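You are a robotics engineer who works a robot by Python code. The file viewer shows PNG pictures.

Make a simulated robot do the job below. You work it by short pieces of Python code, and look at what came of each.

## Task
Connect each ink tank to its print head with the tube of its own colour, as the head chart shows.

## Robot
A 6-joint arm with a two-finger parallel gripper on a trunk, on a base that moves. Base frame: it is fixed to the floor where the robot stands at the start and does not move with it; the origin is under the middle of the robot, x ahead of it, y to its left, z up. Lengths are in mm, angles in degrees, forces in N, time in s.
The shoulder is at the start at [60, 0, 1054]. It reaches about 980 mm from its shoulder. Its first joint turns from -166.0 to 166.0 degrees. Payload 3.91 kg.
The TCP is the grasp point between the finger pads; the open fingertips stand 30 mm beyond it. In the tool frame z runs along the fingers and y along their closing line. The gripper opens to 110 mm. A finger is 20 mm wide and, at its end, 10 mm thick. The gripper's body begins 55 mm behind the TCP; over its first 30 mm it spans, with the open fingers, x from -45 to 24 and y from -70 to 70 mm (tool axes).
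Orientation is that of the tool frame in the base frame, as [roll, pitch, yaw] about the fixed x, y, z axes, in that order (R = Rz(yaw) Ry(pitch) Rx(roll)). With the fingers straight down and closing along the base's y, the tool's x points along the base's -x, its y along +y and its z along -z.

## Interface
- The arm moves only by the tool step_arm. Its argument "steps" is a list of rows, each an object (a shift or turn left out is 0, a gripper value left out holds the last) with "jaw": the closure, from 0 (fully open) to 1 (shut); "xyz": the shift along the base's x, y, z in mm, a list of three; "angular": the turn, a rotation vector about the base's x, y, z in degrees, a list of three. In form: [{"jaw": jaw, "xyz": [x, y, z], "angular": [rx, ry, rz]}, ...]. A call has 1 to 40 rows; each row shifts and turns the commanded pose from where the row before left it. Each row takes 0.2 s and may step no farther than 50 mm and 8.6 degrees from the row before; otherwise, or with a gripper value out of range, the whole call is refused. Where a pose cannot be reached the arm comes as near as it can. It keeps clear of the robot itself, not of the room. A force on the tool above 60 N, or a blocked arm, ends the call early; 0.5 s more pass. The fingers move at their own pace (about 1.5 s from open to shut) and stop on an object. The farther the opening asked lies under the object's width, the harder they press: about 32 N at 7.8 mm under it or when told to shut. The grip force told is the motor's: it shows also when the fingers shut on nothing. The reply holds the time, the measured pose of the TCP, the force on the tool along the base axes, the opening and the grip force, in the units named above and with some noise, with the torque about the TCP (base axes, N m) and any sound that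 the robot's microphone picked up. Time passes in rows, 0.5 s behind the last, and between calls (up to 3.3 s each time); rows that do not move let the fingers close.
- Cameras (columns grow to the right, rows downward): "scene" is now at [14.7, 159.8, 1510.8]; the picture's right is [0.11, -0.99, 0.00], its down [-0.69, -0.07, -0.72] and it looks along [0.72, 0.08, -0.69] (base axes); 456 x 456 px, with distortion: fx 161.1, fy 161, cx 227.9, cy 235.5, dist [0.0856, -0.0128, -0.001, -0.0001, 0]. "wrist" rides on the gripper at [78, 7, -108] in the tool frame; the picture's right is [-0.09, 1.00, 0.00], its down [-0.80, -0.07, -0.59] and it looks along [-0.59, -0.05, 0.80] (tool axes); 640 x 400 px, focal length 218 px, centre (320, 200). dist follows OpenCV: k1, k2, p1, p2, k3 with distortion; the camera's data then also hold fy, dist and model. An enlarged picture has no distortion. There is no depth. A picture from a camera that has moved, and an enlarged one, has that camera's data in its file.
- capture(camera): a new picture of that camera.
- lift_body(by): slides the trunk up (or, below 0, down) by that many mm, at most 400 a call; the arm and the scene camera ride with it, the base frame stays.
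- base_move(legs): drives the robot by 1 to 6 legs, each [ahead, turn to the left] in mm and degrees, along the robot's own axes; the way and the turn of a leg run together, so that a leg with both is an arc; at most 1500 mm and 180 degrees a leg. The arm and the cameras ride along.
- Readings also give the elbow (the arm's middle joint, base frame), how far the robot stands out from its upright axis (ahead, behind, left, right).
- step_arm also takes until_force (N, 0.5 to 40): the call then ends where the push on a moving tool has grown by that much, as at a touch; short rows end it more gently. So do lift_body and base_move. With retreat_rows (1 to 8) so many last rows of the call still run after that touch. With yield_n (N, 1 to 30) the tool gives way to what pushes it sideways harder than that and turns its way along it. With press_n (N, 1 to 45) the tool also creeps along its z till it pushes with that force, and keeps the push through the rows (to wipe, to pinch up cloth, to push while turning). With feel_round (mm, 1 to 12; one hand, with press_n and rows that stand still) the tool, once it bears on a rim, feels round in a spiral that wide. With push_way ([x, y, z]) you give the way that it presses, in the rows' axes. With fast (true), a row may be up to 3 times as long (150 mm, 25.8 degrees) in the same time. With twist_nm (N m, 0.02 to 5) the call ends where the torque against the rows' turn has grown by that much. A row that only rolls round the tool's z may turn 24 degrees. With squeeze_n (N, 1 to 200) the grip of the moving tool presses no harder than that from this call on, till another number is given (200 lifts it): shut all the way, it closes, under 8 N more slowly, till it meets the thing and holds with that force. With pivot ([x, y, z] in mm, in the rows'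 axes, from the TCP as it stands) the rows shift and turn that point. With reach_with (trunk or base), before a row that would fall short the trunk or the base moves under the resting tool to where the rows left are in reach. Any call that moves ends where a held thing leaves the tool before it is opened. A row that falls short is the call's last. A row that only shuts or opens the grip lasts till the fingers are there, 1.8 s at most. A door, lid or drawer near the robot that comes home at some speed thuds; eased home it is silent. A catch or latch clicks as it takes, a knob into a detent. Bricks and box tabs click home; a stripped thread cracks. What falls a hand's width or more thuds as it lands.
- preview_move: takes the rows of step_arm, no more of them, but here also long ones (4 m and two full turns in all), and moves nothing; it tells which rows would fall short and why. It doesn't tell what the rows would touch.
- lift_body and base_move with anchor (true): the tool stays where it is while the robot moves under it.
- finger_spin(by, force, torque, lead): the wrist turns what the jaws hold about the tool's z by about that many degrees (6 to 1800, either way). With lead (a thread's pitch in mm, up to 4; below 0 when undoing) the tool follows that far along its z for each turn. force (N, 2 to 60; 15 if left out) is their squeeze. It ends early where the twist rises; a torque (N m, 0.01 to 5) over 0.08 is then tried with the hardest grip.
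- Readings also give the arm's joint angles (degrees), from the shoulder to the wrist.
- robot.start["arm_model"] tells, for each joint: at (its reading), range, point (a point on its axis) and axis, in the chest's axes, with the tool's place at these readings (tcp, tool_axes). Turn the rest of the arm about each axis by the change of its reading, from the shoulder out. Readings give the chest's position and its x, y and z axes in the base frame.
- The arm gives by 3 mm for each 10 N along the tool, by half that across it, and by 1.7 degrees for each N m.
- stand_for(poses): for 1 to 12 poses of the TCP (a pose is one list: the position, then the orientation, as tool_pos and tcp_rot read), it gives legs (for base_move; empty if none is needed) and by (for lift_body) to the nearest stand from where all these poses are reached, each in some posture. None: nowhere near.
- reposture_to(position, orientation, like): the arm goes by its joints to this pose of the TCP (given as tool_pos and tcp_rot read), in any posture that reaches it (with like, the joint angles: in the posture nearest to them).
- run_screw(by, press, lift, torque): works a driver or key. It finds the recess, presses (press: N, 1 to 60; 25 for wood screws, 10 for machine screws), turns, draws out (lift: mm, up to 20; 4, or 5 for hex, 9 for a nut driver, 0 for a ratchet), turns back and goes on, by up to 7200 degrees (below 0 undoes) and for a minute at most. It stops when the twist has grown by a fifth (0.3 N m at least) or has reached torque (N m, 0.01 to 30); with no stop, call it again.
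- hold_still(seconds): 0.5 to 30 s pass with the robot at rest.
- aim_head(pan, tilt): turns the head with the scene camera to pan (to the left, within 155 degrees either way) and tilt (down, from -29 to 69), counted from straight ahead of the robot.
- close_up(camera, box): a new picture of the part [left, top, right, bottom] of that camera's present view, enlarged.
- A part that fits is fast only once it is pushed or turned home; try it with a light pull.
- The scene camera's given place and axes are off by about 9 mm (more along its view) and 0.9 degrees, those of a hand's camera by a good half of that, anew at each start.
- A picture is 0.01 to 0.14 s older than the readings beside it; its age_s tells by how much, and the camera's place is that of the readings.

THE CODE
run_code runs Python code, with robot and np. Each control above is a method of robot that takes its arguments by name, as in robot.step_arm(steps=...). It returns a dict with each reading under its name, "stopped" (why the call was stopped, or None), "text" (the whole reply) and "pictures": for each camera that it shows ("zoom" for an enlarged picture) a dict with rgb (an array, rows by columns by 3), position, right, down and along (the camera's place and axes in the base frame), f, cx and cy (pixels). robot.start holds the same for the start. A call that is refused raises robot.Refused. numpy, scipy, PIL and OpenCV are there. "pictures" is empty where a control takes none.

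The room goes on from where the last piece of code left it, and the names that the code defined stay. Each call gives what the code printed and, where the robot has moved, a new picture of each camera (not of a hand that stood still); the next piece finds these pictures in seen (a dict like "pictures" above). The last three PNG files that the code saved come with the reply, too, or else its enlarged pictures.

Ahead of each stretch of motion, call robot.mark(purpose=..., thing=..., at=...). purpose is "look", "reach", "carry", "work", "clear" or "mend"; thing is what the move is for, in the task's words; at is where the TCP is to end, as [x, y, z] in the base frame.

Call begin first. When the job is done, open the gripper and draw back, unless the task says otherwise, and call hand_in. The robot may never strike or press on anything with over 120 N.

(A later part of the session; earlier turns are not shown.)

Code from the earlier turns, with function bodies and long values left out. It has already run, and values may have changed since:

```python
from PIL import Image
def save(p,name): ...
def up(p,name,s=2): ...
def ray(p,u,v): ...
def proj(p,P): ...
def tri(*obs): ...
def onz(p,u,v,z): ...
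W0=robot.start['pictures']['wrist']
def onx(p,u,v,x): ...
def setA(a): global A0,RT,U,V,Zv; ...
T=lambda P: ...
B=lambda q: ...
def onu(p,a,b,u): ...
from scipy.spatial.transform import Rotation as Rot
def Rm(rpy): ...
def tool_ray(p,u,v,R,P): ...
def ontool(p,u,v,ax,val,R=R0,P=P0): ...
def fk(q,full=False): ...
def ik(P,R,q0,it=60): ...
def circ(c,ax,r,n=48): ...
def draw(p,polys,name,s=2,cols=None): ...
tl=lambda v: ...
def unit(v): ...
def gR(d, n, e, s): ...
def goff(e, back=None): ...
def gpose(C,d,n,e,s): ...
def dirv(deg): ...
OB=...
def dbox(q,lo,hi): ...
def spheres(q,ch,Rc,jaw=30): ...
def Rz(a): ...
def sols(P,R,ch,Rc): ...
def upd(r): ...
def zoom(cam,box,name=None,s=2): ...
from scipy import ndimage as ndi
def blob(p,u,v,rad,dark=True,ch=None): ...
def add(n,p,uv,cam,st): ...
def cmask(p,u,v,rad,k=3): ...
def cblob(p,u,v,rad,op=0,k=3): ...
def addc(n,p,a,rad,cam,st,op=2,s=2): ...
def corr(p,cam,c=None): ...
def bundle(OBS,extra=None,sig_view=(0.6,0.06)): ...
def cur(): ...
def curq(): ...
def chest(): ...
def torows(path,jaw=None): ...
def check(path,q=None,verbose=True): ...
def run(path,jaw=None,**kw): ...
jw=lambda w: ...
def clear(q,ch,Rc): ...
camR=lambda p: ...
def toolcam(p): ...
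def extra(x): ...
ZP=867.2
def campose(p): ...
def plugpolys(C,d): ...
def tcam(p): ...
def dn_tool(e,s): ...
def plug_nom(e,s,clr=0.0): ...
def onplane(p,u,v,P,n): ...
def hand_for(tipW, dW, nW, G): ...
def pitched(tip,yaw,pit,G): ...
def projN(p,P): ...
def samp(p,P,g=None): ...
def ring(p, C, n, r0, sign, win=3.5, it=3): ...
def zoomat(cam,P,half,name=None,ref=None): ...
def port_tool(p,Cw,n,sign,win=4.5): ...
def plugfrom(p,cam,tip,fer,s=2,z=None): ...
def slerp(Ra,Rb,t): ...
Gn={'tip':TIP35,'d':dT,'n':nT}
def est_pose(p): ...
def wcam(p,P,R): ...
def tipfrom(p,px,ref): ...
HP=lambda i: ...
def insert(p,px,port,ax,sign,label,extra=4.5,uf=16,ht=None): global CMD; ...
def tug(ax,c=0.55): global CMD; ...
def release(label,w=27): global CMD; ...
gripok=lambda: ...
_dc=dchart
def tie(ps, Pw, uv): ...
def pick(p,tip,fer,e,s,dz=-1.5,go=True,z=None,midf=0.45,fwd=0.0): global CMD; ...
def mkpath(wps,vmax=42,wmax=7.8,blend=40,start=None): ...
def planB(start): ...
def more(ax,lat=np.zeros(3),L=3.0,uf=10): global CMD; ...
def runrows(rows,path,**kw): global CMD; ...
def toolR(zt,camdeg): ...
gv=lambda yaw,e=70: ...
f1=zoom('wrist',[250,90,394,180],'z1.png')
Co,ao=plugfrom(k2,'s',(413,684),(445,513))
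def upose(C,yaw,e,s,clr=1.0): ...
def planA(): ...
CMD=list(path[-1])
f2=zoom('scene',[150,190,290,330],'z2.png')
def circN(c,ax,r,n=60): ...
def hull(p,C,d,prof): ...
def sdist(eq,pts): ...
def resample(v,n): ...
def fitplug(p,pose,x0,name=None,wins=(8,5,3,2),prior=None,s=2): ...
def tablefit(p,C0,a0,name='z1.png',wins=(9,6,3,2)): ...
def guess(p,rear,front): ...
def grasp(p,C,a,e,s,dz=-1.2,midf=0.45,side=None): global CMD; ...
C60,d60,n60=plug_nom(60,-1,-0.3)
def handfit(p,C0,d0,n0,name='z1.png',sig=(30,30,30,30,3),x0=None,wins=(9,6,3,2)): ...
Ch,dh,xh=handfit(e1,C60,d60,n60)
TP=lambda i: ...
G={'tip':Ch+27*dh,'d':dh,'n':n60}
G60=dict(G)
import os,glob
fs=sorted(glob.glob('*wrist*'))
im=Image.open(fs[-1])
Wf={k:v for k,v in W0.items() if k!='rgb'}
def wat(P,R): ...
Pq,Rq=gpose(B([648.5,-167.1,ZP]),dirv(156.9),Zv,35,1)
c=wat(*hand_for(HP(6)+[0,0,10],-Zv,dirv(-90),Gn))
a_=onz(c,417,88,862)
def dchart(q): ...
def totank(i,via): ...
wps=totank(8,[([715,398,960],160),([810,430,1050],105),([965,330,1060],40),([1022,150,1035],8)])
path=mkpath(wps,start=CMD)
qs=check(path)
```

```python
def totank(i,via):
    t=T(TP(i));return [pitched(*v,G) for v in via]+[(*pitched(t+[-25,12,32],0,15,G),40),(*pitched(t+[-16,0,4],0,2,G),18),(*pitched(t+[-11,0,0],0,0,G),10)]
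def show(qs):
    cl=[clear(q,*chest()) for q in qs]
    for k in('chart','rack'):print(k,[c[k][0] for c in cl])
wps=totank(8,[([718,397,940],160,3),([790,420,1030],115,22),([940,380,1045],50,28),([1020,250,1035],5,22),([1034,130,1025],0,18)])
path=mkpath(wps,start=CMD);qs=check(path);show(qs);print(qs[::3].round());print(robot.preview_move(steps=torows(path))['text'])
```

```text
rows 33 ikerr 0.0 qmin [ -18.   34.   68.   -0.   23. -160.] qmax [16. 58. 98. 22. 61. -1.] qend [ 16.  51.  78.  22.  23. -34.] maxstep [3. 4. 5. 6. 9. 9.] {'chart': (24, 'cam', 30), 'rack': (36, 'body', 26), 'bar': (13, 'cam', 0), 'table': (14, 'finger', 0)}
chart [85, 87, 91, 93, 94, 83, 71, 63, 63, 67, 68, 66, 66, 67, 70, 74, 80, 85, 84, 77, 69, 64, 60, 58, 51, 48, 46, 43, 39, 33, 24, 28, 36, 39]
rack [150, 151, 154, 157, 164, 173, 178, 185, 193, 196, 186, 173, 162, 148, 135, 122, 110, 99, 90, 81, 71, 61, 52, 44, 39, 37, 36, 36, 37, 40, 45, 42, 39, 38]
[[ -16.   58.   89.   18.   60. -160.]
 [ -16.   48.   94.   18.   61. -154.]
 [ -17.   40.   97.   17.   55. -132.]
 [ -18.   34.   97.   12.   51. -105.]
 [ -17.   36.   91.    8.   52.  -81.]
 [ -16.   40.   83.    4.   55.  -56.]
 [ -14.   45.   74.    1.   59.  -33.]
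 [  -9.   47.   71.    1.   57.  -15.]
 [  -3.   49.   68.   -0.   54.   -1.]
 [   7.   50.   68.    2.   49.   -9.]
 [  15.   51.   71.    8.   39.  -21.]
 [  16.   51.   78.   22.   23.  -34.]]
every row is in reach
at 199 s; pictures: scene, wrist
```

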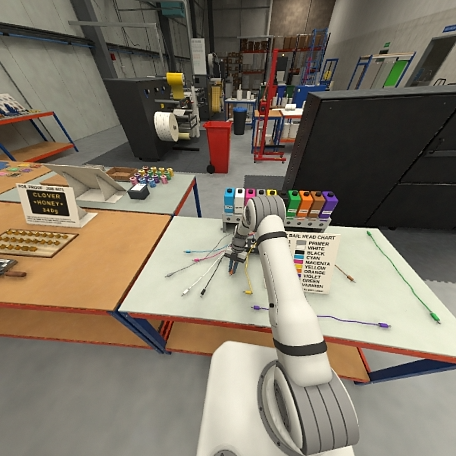

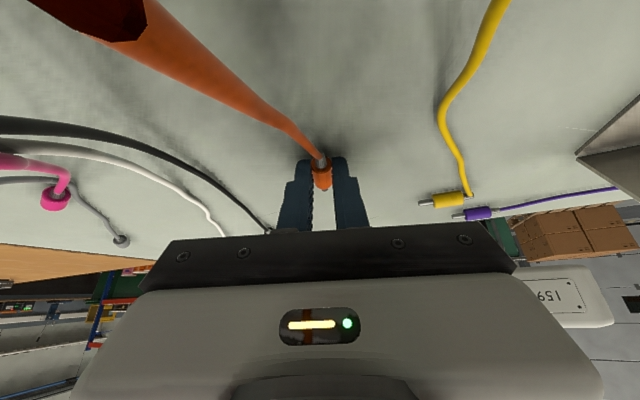

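```python
def gotank(i,wps,label,**kw):
    global CMD,path,f1,f2
    path=mkpath(wps,start=CMD,**kw);qs=check(path);cl=[clear(q,*chest()) for q in qs]
    assert min(c['chart'][0] for c in cl[1:])>12 and min(c['rack'][0] for c in cl)>15 and 'every row' in robot.preview_move(steps=torows(path)[:40])['text']
    robot.mark(purpose='carry',thing=label,at=hand_for(TP(i)+U*14,U,Zv,G)[0].tolist())
    r=run(path);CMD=list(path[-1]);f1=zoom('wrist',[262,140,390,220],'z1.png');f2=zoom('scene',[180,185,320,325],'z2.png')
gotank(8,wps,'orange tube to the orange tank')
```

```text
rows 33 ikerr 0.0 qmin [ -18.   34.   68.   -0.   23. -160.] qmax [16. 58. 98. 22. 61. -1.] qend [ 16.  51.  78.  22.  23. -34.] maxstep [3. 4. 5. 6. 9. 9.] {'chart': (24, 'cam', 30), 'rack': (36, 'body', 26), 'bar': (13, 'cam', 0), 'table': (14, 'finger', 0)}
t 205.5 stop None err [-0.24 -0.18 -1.6 ] 0.29 F [-0.24 -0.67 -0.2 ] w 13.2 q [ 16.  51.  78.  22.  23. -35.] chest z 1173.9
at 206 s; pictures: scene, wrist, z1.png, z2.png
```

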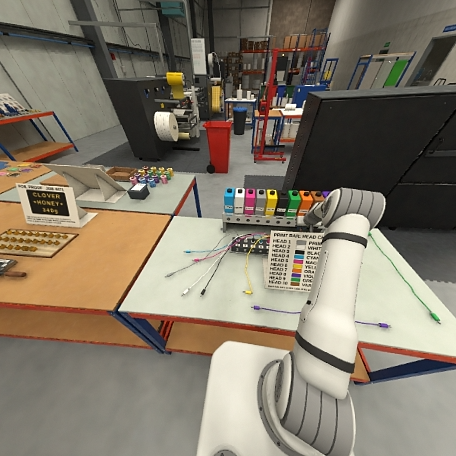

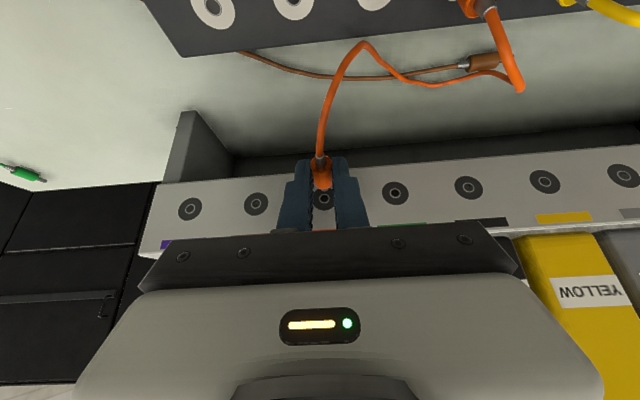

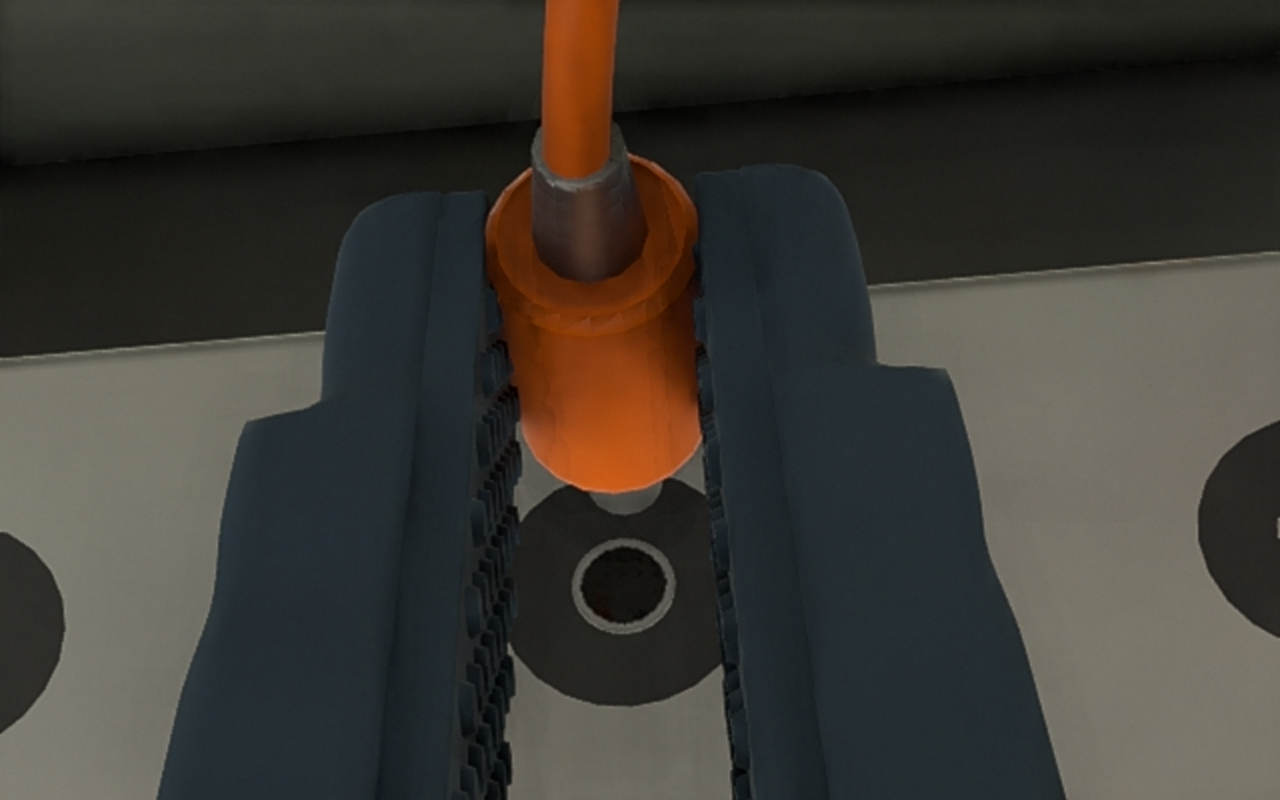

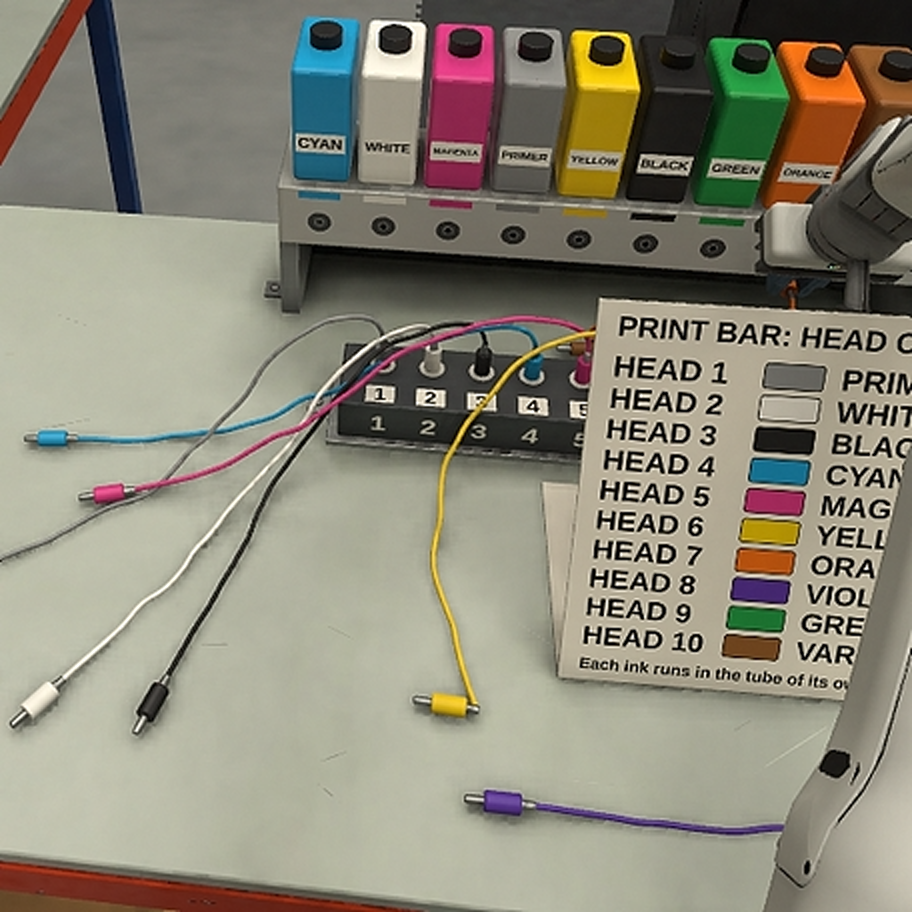

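```python
def tankport(i,others):
    p=zoom('wrist',[228,140,420,260]);pc=corr(p,'w');Pt,Rt=campose(p);est=[]
    for j in others:
        try:
            C,r,sh,rms=ring(pc,TP(j),-U,11.5,-1,4.5);C2=pc['position']+(C-pc['position'])*11.5/r;print(j,T(C2-(TP(j)-TP(i))),'r',round(r,2),'share',round(sh,2),round(rms,2))
            if sh>0.3:est.append((C2-(TP(j)-TP(i)),sh**2))
        except Exception as ex:print(j,'fail',ex)
    Hw=sum(c*w for c,w in est)/sum(w for c,w in est);return Rt.T@(Hw-Pt),p
ht,pp=tankport(8,[7,8,9])
e1=zoom('wrist',[270,130,377,197]);Ch,dh,xh=handfit(e1,C60,d60,n60,x0=xh);G={'tip':Ch+27*dh,'d':dh,'n':n60}
Rt=est_pose(pp)[1];print('shift',T(Rt@(ht-G['tip'])),'axis',T(Rt@dh))
```

```text
7 [1063.27    4.58  987.18] r 11.3 share 1.0 0.03
8 [1063.72    3.88  987.03] r 11.27 share 0.45 0.05
9 [1063.66    3.16  987.1 ] r 11.28 share 1.0 0.03
in hand: along,up,side,pitch,yaw [ 0.64 -0.68  0.23 -0.4   0.32] inliers 0.82
shift [14.78 -1.29  2.19] axis [ 1.   -0.   -0.01]
at 206 s; pictures: z1.png
```

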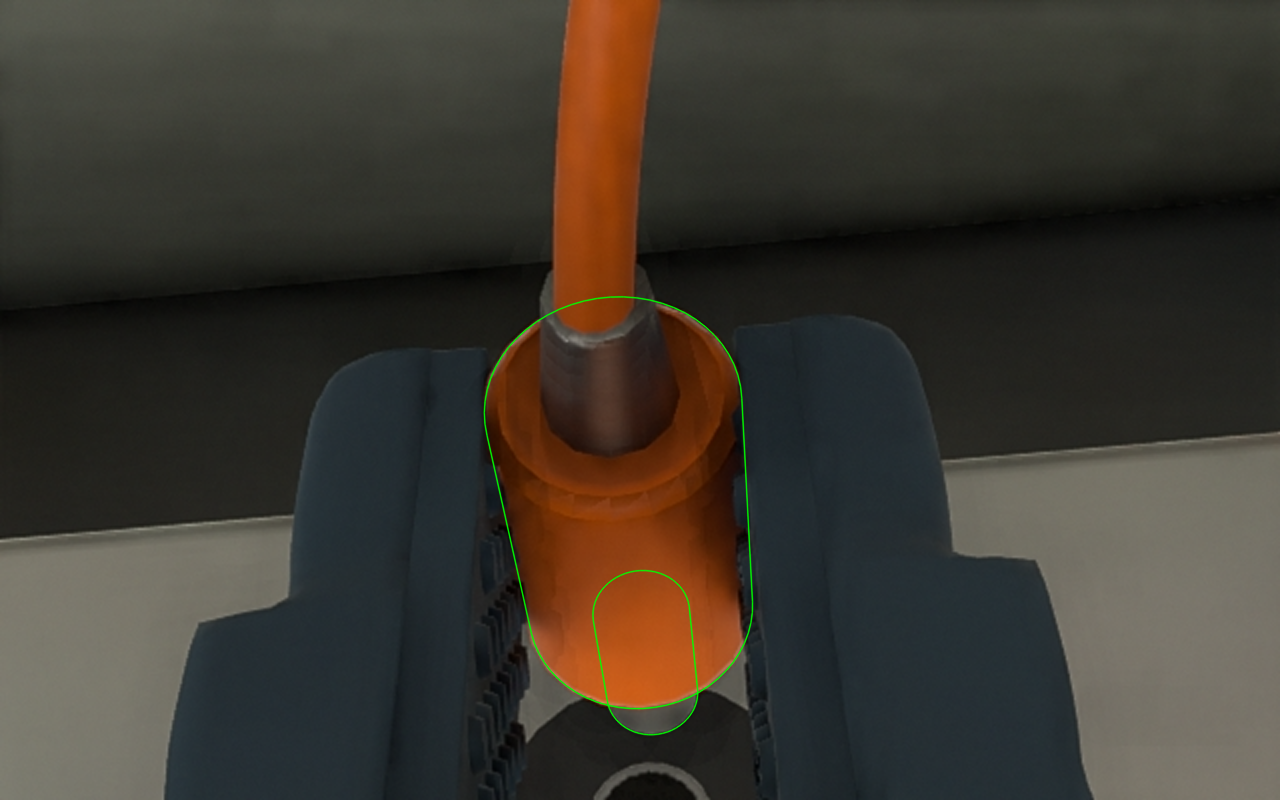

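```python
RT_=11.37
def tankport(i,others):
    p=zoom('wrist',[228,140,420,260]);pc=corr(p,'w');Pt,Rt=campose(p);est=[]
    for j in others:
        try:
            C,r,sh,rms=ring(pc,TP(j),-U,11.4,-1,4.5);C2=pc['position']+(C-pc['position'])*RT_/r;print(j,T(C2-(TP(j)-TP(i))),'r',round(r,2),'share',round(sh,2),round(rms,2))
            if sh>0.3:est.append((C2-(TP(j)-TP(i)),sh**2))
        except Exception as ex:print(j,'fail',ex)
    Hw=sum(c*w for c,w in est)/sum(w for c,w in est);return Rt.T@(Hw-Pt),p
ht,pp=tankport(8,[7,8,9])
ok=insert(pp,None,TP(8),U,-1,'push orange plug into the orange tank port',extra=4.5,uf=18,ht=ht)
ht,pp=tankport(8,[7,9]);print('hole-tip',T(cur()[1]@(ht-G['tip'])));e1=zoom('wrist',[262,140,390,220],'z1.png')
```

```text
7 [1061.26    3.95  988.06] r 11.3 share 1.0 0.03
8 [1061.71    3.95  987.91] r 11.27 share 0.45 0.05
9 [1061.64    3.95  987.98] r 11.28 share 1.0 0.03
lateral [ 0.   -1.22  3.08] gap 12.8 axis [ 1.   -0.   -0.01]
stop None ['heard: snap'] F [-12.89  -2.68  -0.7 ] tq [-0.07, 0.25, -0.07]
7 [1059.8     3.73  990.45] r 11.4 share 0.91 0.03
9 [1060.03    3.84  990.43] r 11.38 share 1.0 0.03
hole-tip [-13.    -0.11  -0.49]
at 208 s; pictures: scene, wrist, z1.png
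```

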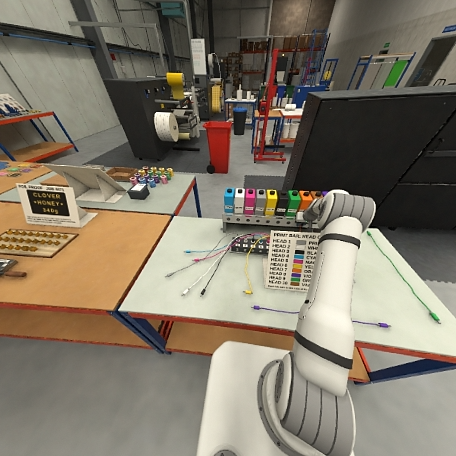

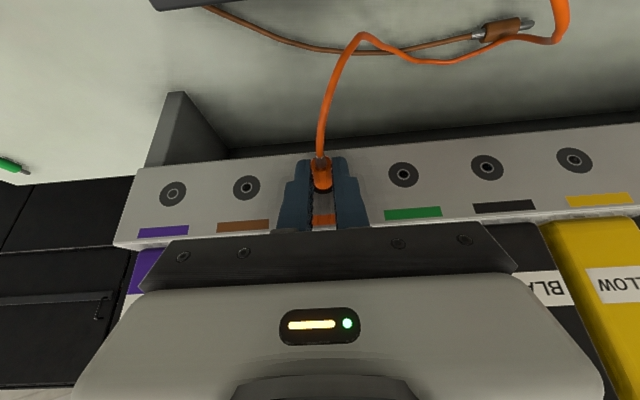

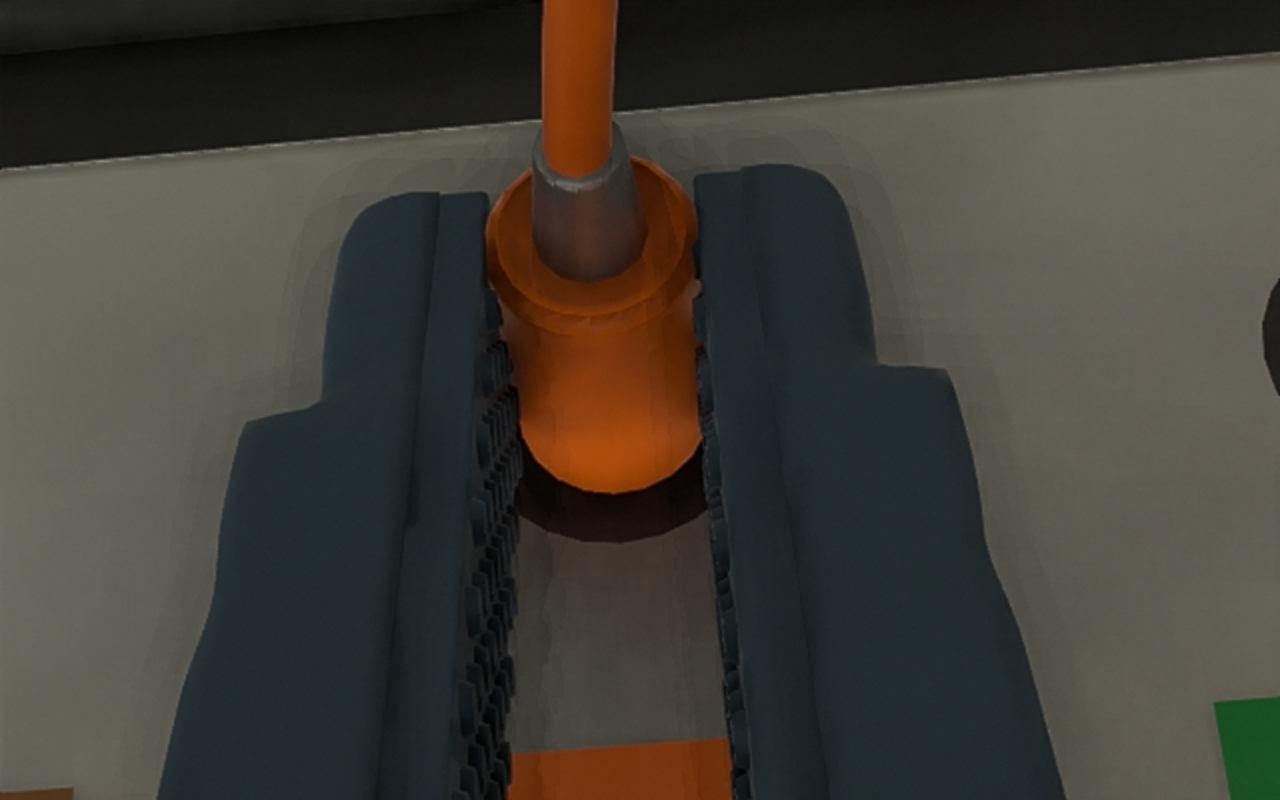

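```python
tug(U,0.42)
TP=lambda i:B([1060.8,438.5-62*(i-1),988.3])
Cy,ay=plugfrom(f2,'s',(413,700),(479,709))
def leave(i):   # hand poses that back out of a tank port and rise clear of the chart
    t=T(TP(i));return [pitched(t+[2,0,32],0,3,G60),pitched(t+[-20,25,125],4,18,G60)]
Pg,Rg=gpose(Cy-U*4,dirv(ay),Zv,60,-1)
def planA(): return mkpath(leave(8)+[pitched([930,260,1150],35,25,G60),pitched([700,370,1030],75,12,G60),(Pg+[0,0,60],Rg),(Pg+[0,0,35],Rg)],start=CMD)
pa=planA();qs=check(pa);show(qs);check([pa[-1],(Pg,Rg)],qs[-1])
```

```text
tug 6.7 F [ 1.94 -1.52  0.3 ] []
plug [639.8  293.25 867.2 ] dir 88.0 len 49.7
rows 22 ikerr 0.0 qmin [ -11.   18.   59.    3.   26. -169.] qmax [ 16.  54. 137.  80.  63. -20.] qend [   2.   37.  137.   80.   31. -169.] maxstep [ 4.  5.  9. 14. 11. 22.] {'chart': (38, 'cam', 2), 'rack': (13, 'finger', 0), 'bar': (105, 'finger', 0), 'table': (50, 'finger', 22)}
chart [58, 50, 38, 56, 91, 114, 119, 122, 106, 93, 84, 73, 50, 41, 56, 62, 81, 94, 88, 74, 60, 49, 44]
rack [13, 16, 31, 31, 40, 54, 68, 83, 98, 114, 130, 153, 175, 200, 228, 259, 290, 317, 336, 346, 358, 365, 366]
rows 1 ikerr 21.1 qmin [   2.   37.  136.   80.   30. -172.] qmax [   2.   43.  137.   87.   31. -169.] qend [   2.   43.  136.   87.   30. -172.] maxstep [0. 6. 1. 8. 1. 3.] {'chart': (26, 'body', 1), 'rack': (365, 'body', 1), 'bar': (202, 'body', 1), 'table': (14, 'finger', 1)}
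at 209 s; pictures: scene, wrist
```

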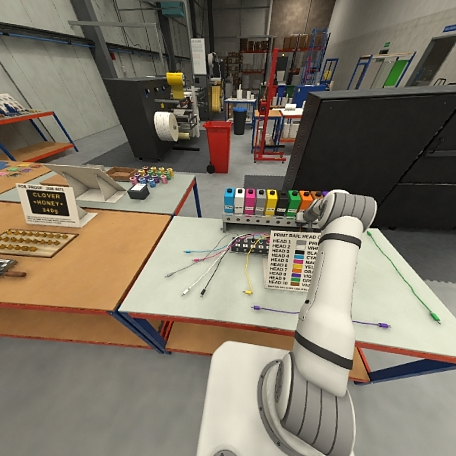

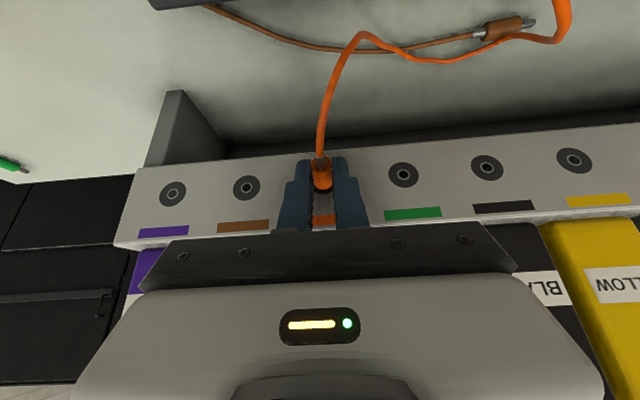

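```python
for e in (60,63,66):
    for da in (0,-5,-10,5):
        Pq,Rq=gpose(Cy,dirv(ay+da),Zv,e,-1);ss=sols(Pq,Rq,*chest());print(e,da,[s_.round() for s_ in ss],clear(ss[0],*chest())['chart'])
for e in (60,63,66):
    Pq,Rq=gpose(TP(5)-U*13,U,Zv,e,-1);ss=sols(Pq,Rq,*chest());S=spheres(ss[0],*chest());c=S[:,:3]@RT;dd=np.minimum(dbox(c,*OB['rack']),dbox(c,*OB['tanks']))-S[:,3];print(e,[round(dd[S[:,4]==k].min()) for k in range(6)])
```

```text
60 0 [array([  2.,  43., 135., -94., -30.,   3.])] (25, 'body')
60 -5 [array([  2.,  43., 137., -86., -30.,   0.])] (27, 'body')
60 -10 [array([  2.,  43., 138., -78., -30.,  -3.])] (31, 'body')
60 5 [array([   2.,   44.,  133., -101.,  -30.,    6.])] (23, 'body')
63 0 [array([  1.,  42., 135., -93., -27.,   5.])] (27, 'body')
63 -5 [array([  1.,  42., 137., -86., -27.,   2.])] (29, 'body')
63 -10 [array([  0.,  42., 138., -78., -27.,  -1.])] (33, 'body')
63 5 [array([   1.,   43.,  134., -101.,  -27.,    8.])] (27, 'body')
66 0 [array([ -1.,  42., 136., -94., -24.,   7.])] (31, 'body')
66 -5 [array([ -1.,  41., 137., -86., -24.,   4.])] (32, 'body')
66 -10 [array([ -2.,  41., 138., -78., -24.,   1.])] (34, 'body')
66 5 [array([  -1.,   42.,  134.,   79.,   24., -170.]), array([  -1.,   42.,  134., -101.,  -24.,   10.])] (31, 'body')
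60 [439, 97, 49, 25, 137, 11]
63 [434, 88, 42, 20, 133, 10]
66 [427, 78, 36, 15, 129, 9]
at 209 s; pictures: none, as the robot has not moved
```

```python
def fkw(q):
    ch,Rc=chest();p,r=fk(q);return ch+Rc@p,Rc@r
def qof(P,R,seed):
    ch,Rc=chest();q,e=ik(Rc.T@(P-ch),Rc.T@R,seed);assert e<0.5,('ik',e,q);return q
def jpath(Qs,vmax=44,wmax=8.0,qmax=16,k=18,start=None,end=None):
    Qs=[np.array(q,float) for q in Qs];D=[Qs[0]]
    for a,b in zip(Qs[:-1],Qs[1:]):
        ts=np.linspace(0,1,41);F=[fkw(a+(b-a)*t) for t in ts]
        c=np.array([max(np.linalg.norm(f1_[0]-f0[0])/vmax,np.degrees(Rot.from_matrix(f1_[1]@f0[1].T).magnitude())/wmax,np.abs(b-a).max()/40/qmax) for f0,f1_ in zip(F[:-1],F[1:])]);s=np.r_[0,np.cumsum(c)]
        n=max(1,int(np.ceil(s[-1]*20)));D+=[a+(b-a)*t for t in np.interp(np.arange(1,n+1)/n*s[-1],s,ts)]
    D=np.array(D);D=np.concatenate([np.repeat(D[:1],2*k,0),D,np.repeat(D[-1:],2*k,0)]);D=ndi.uniform_filter1d(D,2*k+1,axis=0,mode='nearest')[k:-k]
    n=int(np.ceil((len(D)-1)/20));D=D[np.round(np.linspace(0,len(D)-1,n+1)).astype(int)]
    return [fkw(q) for q in D],D
def chain(poses,q):
    out=[]
    for p in poses:
        q=qof(p[0],p[1],p[2] if len(p)>2 and np.ndim(p[2]) else q);out.append(q)
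    return out
def jcheck(D):
    cl=[clear(q,*chest()) for q in D];print('rows',len(D)-1,{k:min((c[k][0],c[k][1],i) for i,c in enumerate(cl)) for k in cl[0]},'maxstep',np.abs(np.diff(D,axis=0)).max(0).round());return cl
Pg,Rg=gpose(Cy-U*3,dirv(ay),Zv,60,-1);qg=[2,43,135,-94,-30,3]
def planA():
    Qs=chain([CMD]+leave(8)+[pitched([940,230,1160],10,22,G60),pitched([760,370,1090],25,12,G60),(Pg+[0,0,80],Rg,qg),(Pg+[0,0,35],Rg)],curq());return jpath(Qs)
pa,D=planA();cl=jcheck(D);print(np.c_[D,[T(p[0]) for p in pa],[c['chart'][0] for c in cl]].round());print(robot.preview_move(steps=torows(pa))['text'])
```

```text
rows 27 {'chart': (35, 'finger', 19), 'rack': (13, 'finger', 0), 'bar': (105, 'finger', 0), 'table': (50, 'finger', 27)} maxstep [ 3.  4.  8. 13. 13.  6.]
[[  16.   54.   72.   18.   26.  -30. 1030.    4. 1015.   58.]
 [  16.   53.   72.   17.   28.  -29. 1027.    4. 1026.   50.]
 [  15.   51.   68.   13.   37.  -25. 1023.   11. 1059.   41.]
 [  14.   50.   62.    8.   50.  -22. 1019.   20. 1101.   67.]
 [  13.   49.   57.    5.   60.  -19. 1009.   32. 1138.  103.]
 [  11.   47.   58.    3.   64.  -17.  998.   62. 1160.  122.]
 [   8.   43.   63.    3.   63.  -15.  984.  102. 1170.  128.]
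 [   5.   40.   68.    2.   62.  -13.  967.  139. 1180.  132.]
 [   1.   36.   73.    2.   62.  -11.  945.  176. 1188.  116.]
 [  -2.   32.   79.    1.   61.   -8.  921.  211. 1195.  100.]
 [  -5.   28.   85.    1.   57.   -7.  895.  245. 1190.   82.]
 [  -8.   25.   93.    2.   50.   -8.  867.  275. 1176.   64.]
 [ -11.   22.  101.    2.   44.   -8.  835.  302. 1162.   65.]
 [ -14.   18.  109.    3.   38.   -8.  800.  325. 1148.   84.]
 [ -17.   15.  117.    3.   31.   -8.  762.  342. 1135.  110.]
 [ -19.   13.  123.    0.   25.   -7.  739.  343. 1120.  116.]
 [ -17.   14.  126.  -10.   19.   -4.  746.  321. 1105.   91.]
 [ -15.   16.  127.  -22.   13.   -1.  760.  298. 1090.   61.]
 [ -12.   18.  129.  -35.    6.    3.  769.  282. 1074.   42.]
 [ -10.   20.  130.  -48.   -0.    6.  771.  274. 1057.   35.]
 [  -8.   22.  132.  -60.   -7.   10.  763.  272. 1039.   35.]
 [  -5.   23.  133.  -71.  -12.   13.  749.  274. 1022.   36.]
 [  -3.   25.  134.  -82.  -18.   16.  727.  276. 1006.   37.]
 [  -1.   27.  136.  -92.  -23.   18.  701.  278.  992.   42.]
 [   1.   28.  137. -102.  -28.   21.  671.  279.  980.   52.]
 [   2.   31.  138. -107.  -31.   21.  645.  279.  965.   57.]
 [   2.   35.  137. -104.  -31.   15.  637.  279.  939.   49.]
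 [   2.   37.  137. -101.  -31.   11.  636.  278.  927.   43.]]
every row is in reach
at 209 s; pictures: scene, wrist
```

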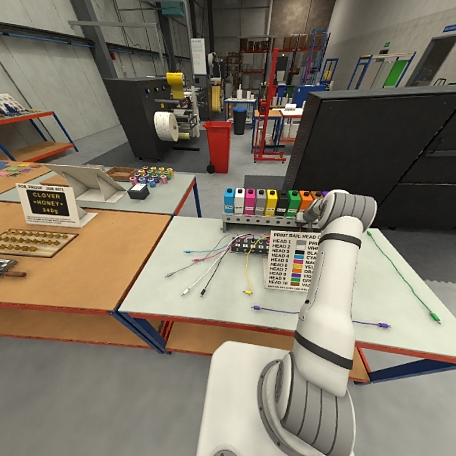

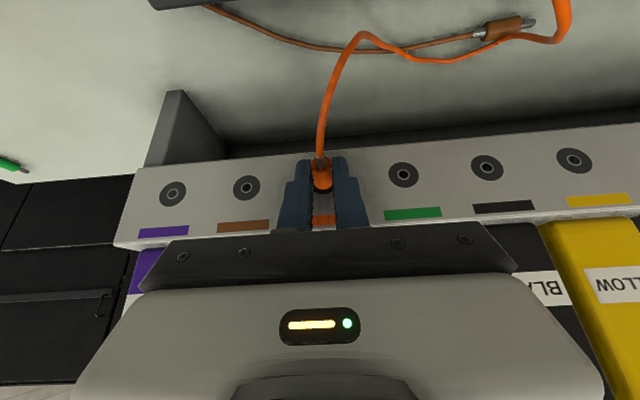

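```python
def planA():
    Qs=chain([CMD]+leave(8)+[pitched([940,230,1160],10,22,G60),pitched([740,390,1090],25,12,G60),(*pitched([680,380,1010],55,0,G60),[-10,25,135,-50,-20,-10]),(Pg+[0,0,70],Rg,qg),(Pg+[0,0,35],Rg)],curq());return jpath(Qs)
pa,D=planA();cl=jcheck(D);print(np.c_[D,[T(p[0]) for p in pa],[c['chart'][0] for c in cl]].round()[12:]);pv=robot.preview_move(steps=torows(pa+[(Pg,Rg)]))['text'];print(pv);assert 'every row' in pv
release('orange plug in its tank port')
pa,D=planA();pa[0]=tuple(CMD);robot.mark(purpose='reach',thing='yellow tube, tank end',at=Pg.tolist());r=run(pa);CMD=list(pa[-1])
g1=zoom('wrist',[240,70,400,170],'z1.png');f2=zoom('scene',[180,185,320,325],'z2.png')
```

```text
rows 28 {'chart': (41, 'cam', 2), 'rack': (13, 'finger', 0), 'bar': (105, 'finger', 0), 'table': (50, 'finger', 28)} maxstep [ 4.  4.  7. 15. 12.  8.]
[[ -11.   23.   98.    1.   47.   -5.  848.  298. 1171.   68.]
 [ -14.   20.  105.    1.   42.   -5.  816.  323. 1159.   82.]
 [ -17.   17.  112.    1.   36.   -4.  780.  345. 1146.  108.]
 [ -21.   14.  119.    1.   31.   -3.  744.  362. 1134.  134.]
 [ -22.   11.  125.   -3.   25.   -0.  719.  364. 1122.  143.]
 [ -22.   12.  129.  -14.   17.    6.  722.  346. 1106.  123.]
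 [ -20.   13.  132.  -29.    9.   14.  729.  331. 1092.  104.]
 [ -18.   14.  135.  -45.    0.   23.  726.  328. 1077.   99.]
 [ -16.   15.  138.  -59.   -8.   31.  708.  333. 1060.  107.]
 [ -14.   16.  141.  -72.  -15.   38.  683.  339. 1046.  116.]
 [ -12.   18.  142.  -82.  -20.   40.  661.  339. 1031.  117.]
 [  -9.   21.  142.  -89.  -23.   37.  656.  329. 1015.  104.]
 [  -5.   24.  140.  -95.  -26.   32.  653.  314.  999.   88.]
 [  -2.   27.  139. -101.  -29.   27.  647.  298.  981.   73.]
 [   1.   31.  138. -105.  -31.   21.  641.  285.  962.   61.]
 [   2.   35.  137. -103.  -31.   14.  637.  279.  938.   49.]
 [   2.   37.  137. -101.  -31.   11.  636.  278.  927.   43.]]
every row is in reach
t 215.4 stop None err [ 0.43 -1.37 -1.09] 0.22 F [-0.59 -0.9   0.3 ] w 27.3 q [   2.   38.  137. -101.  -31.   11.] chest z 1173.2
at 215 s; pictures: scene, wrist, z1.png, z2.png
```

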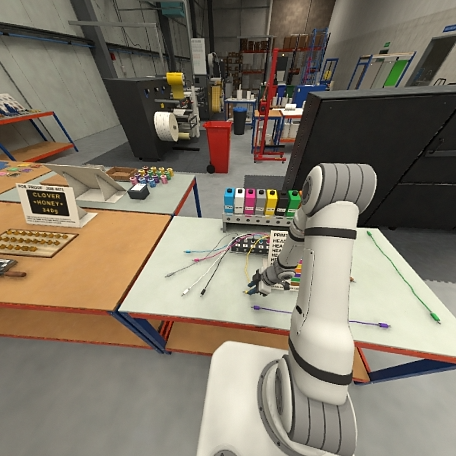

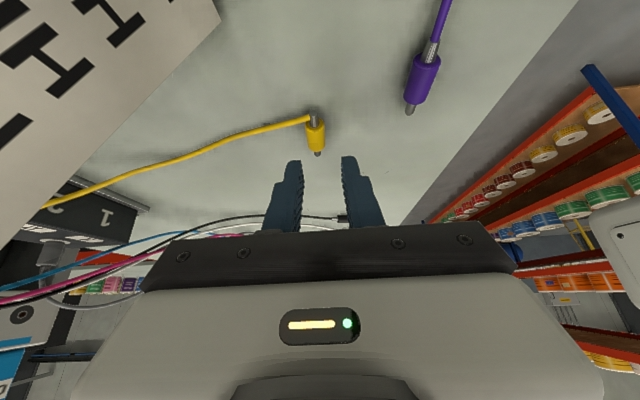

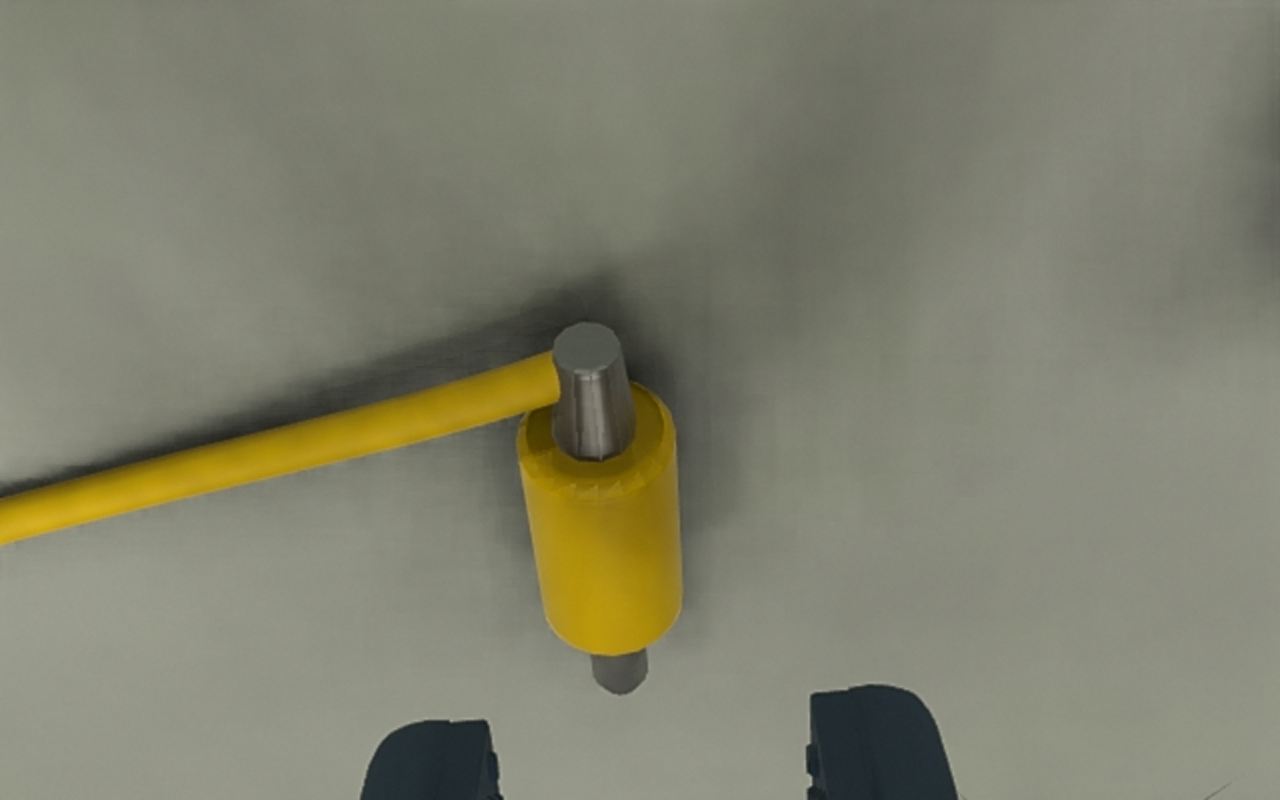

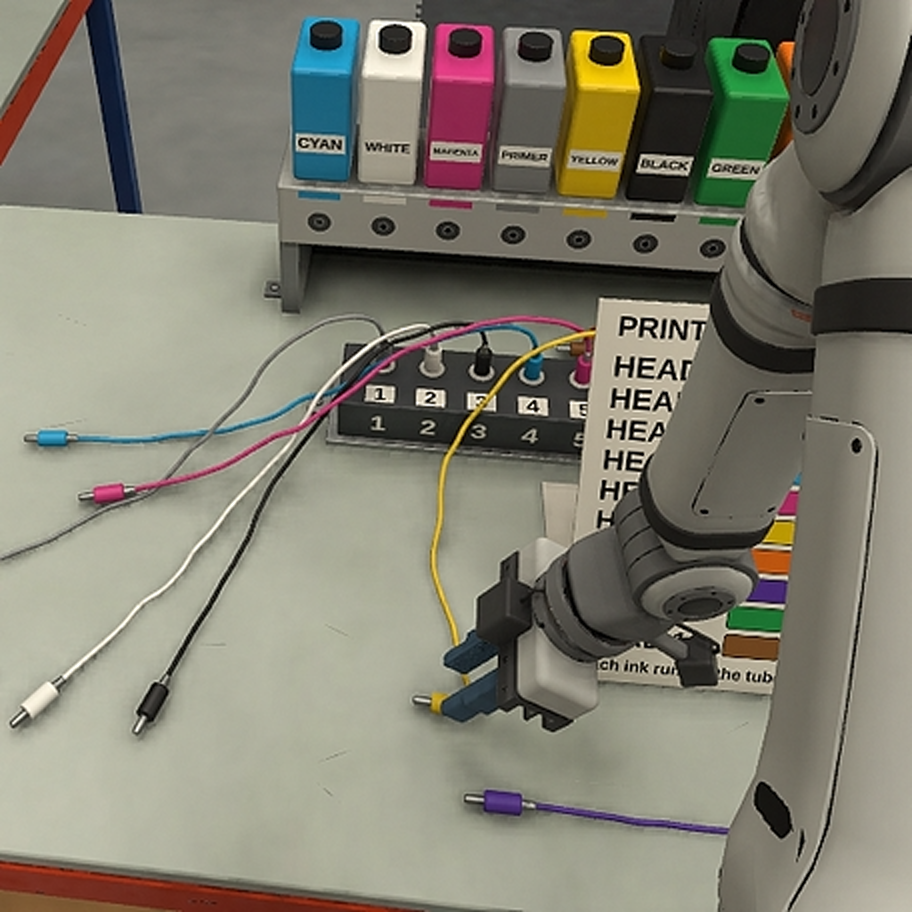

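```python
C,a=guess(g1,(597,432),(620,680));C,a=tablefit(g1,C,a)
grasp(g1,C+dirv(a)*1.0,a,60,-1);assert gripok()
e1=zoom('wrist',[270,130,377,197]);Ch,dh,xh=handfit(e1,C60,d60,n60,name='z2.png');G={'tip':Ch+27*dh,'d':dh,'n':n60}
def tankend(i,frm=1):
    t=T(TP(i));return [pitched(t+[-25,12*frm,32],0,15,G),pitched(t+[-16,0,4],0,2,G),pitched(t+[-11,0,0],0,0,G)]
Qs=chain([CMD,(CMD[0]+[0,0,60],CMD[1]),(*pitched([690,385,1000],55,0,G),[-10,25,135,-50,-20,-10]),(*pitched([800,400,1050],25,15,G),[-20,25,115,0,25,0]),pitched([960,330,1050],8,25,G),pitched([1022,250,1035],2,22,G)]+tankend(5),curq())
pb,D=jpath(Qs);cl=jcheck(D);print(np.c_[D,[T(p[0]+p[1]@G['tip']) for p in pb],[c['chart'][0] for c in cl],[c['rack'][0] for c in cl]].round());print(robot.preview_move(steps=torows(pb))['text'])
```

```text
fit [640.  293.4 867.2] 86.8 inliers 0.94
delta [  3.08   1.93 -35.94] [-0.07 -0.18 -1.21]
rows 4 ikerr 0.0 qmin [   2.   37.  135. -101.  -31.    2.] qmax [  3.  44. 137. -91. -30.  12.] qend [  2.  44. 135. -91. -30.   2.] maxstep [0. 2. 1. 4. 0. 4.] {'chart': (25, 'body', 4), 'rack': (362, 'body', 3), 'bar': (199, 'body', 4), 'table': (14, 'finger', 4)}
t 216.6 stop None err [0.44 0.94 0.72] 0.15 F [0.32 0.55 2.4 ] w 27.3 q [  2.  44. 135. -92. -30.   3.] chest z 1173.3
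grip 13.3 32.1 F [-0.12 -0.08  0.9 ]
in hand: along,up,side,pitch,yaw [ 4.68 -2.73 -0.2   7.08 -0.51] inliers 0.59
rows 25 {'chart': (25, 'body', 0), 'rack': (28, 'body', 22), 'bar': (96, 'finger', 25), 'table': (14, 'finger', 0)} maxstep [ 4.  5. 10. 16. 13. 14.]
[[   2.   44.  135.  -91.  -30.    2.  642.  326.  868.   25.  362.]
 [   2.   41.  136.  -94.  -30.    5.  643.  326.  880.   30.  361.]
 [   2.   36.  137. -101.  -30.   14.  645.  328.  910.   44.  360.]
 [  -1.   31.  138. -106.  -29.   27.  650.  334.  935.   59.  358.]
 [  -5.   27.  138. -108.  -25.   41.  662.  348.  951.   72.  353.]
 [  -9.   24.  138. -109.  -21.   54.  674.  361.  967.   88.  352.]
 [ -13.   21.  138. -110.  -18.   66.  686.  376.  987.  106.  354.]
 [ -16.   19.  136. -105.  -13.   69.  714.  383. 1005.  110.  341.]
 [ -17.   19.  134.  -94.   -8.   62.  755.  378. 1019.   99.  307.]
 [ -17.   20.  130.  -80.   -1.   52.  795.  365. 1032.   86.  275.]
 [ -18.   21.  126.  -64.    7.   41.  823.  349. 1042.   77.  254.]
 [ -19.   22.  122.  -49.   14.   30.  834.  339. 1047.   75.  246.]
 [ -20.   23.  118.  -33.   21.   19.  833.  340. 1047.   80.  248.]
 [ -21.   23.  115.  -18.   29.    8.  821.  356. 1046.   94.  251.]
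 [ -21.   24.  111.   -5.   35.   -0.  810.  382. 1047.  112.  251.]
 [ -21.   27.  105.    1.   41.   -4.  824.  394. 1051.  113.  230.]
 [ -19.   32.   96.    1.   48.   -2.  864.  385. 1052.  101.  187.]
 [ -16.   37.   85.    1.   55.   -0.  904.  368. 1052.   97.  144.]
 [ -14.   43.   75.    1.   62.    1.  940.  346. 1051.  103.  106.]
 [ -11.   48.   67.    0.   67.    2.  972.  317. 1047.  106.   73.]
 [  -8.   51.   61.    0.   68.    2. 1000.  283. 1041.   91.   48.]
 [  -5.   53.   59.    0.   66.    2. 1021.  248. 1033.   76.   32.]
 [  -2.   52.   64.    0.   57.    0. 1035.  214. 1020.   57.   28.]
 [  -1.   50.   71.    0.   44.   -1. 1043.  197. 1004.   37.   34.]
 [  -0.   49.   77.    1.   33.   -1. 1047.  192.  992.   33.   39.]
 [  -0.   49.   79.    1.   29.   -2. 1050.  191.  988.   36.   37.]]
every row is in reach
at 217 s; pictures: scene, wrist, z1.png, z2.png
```

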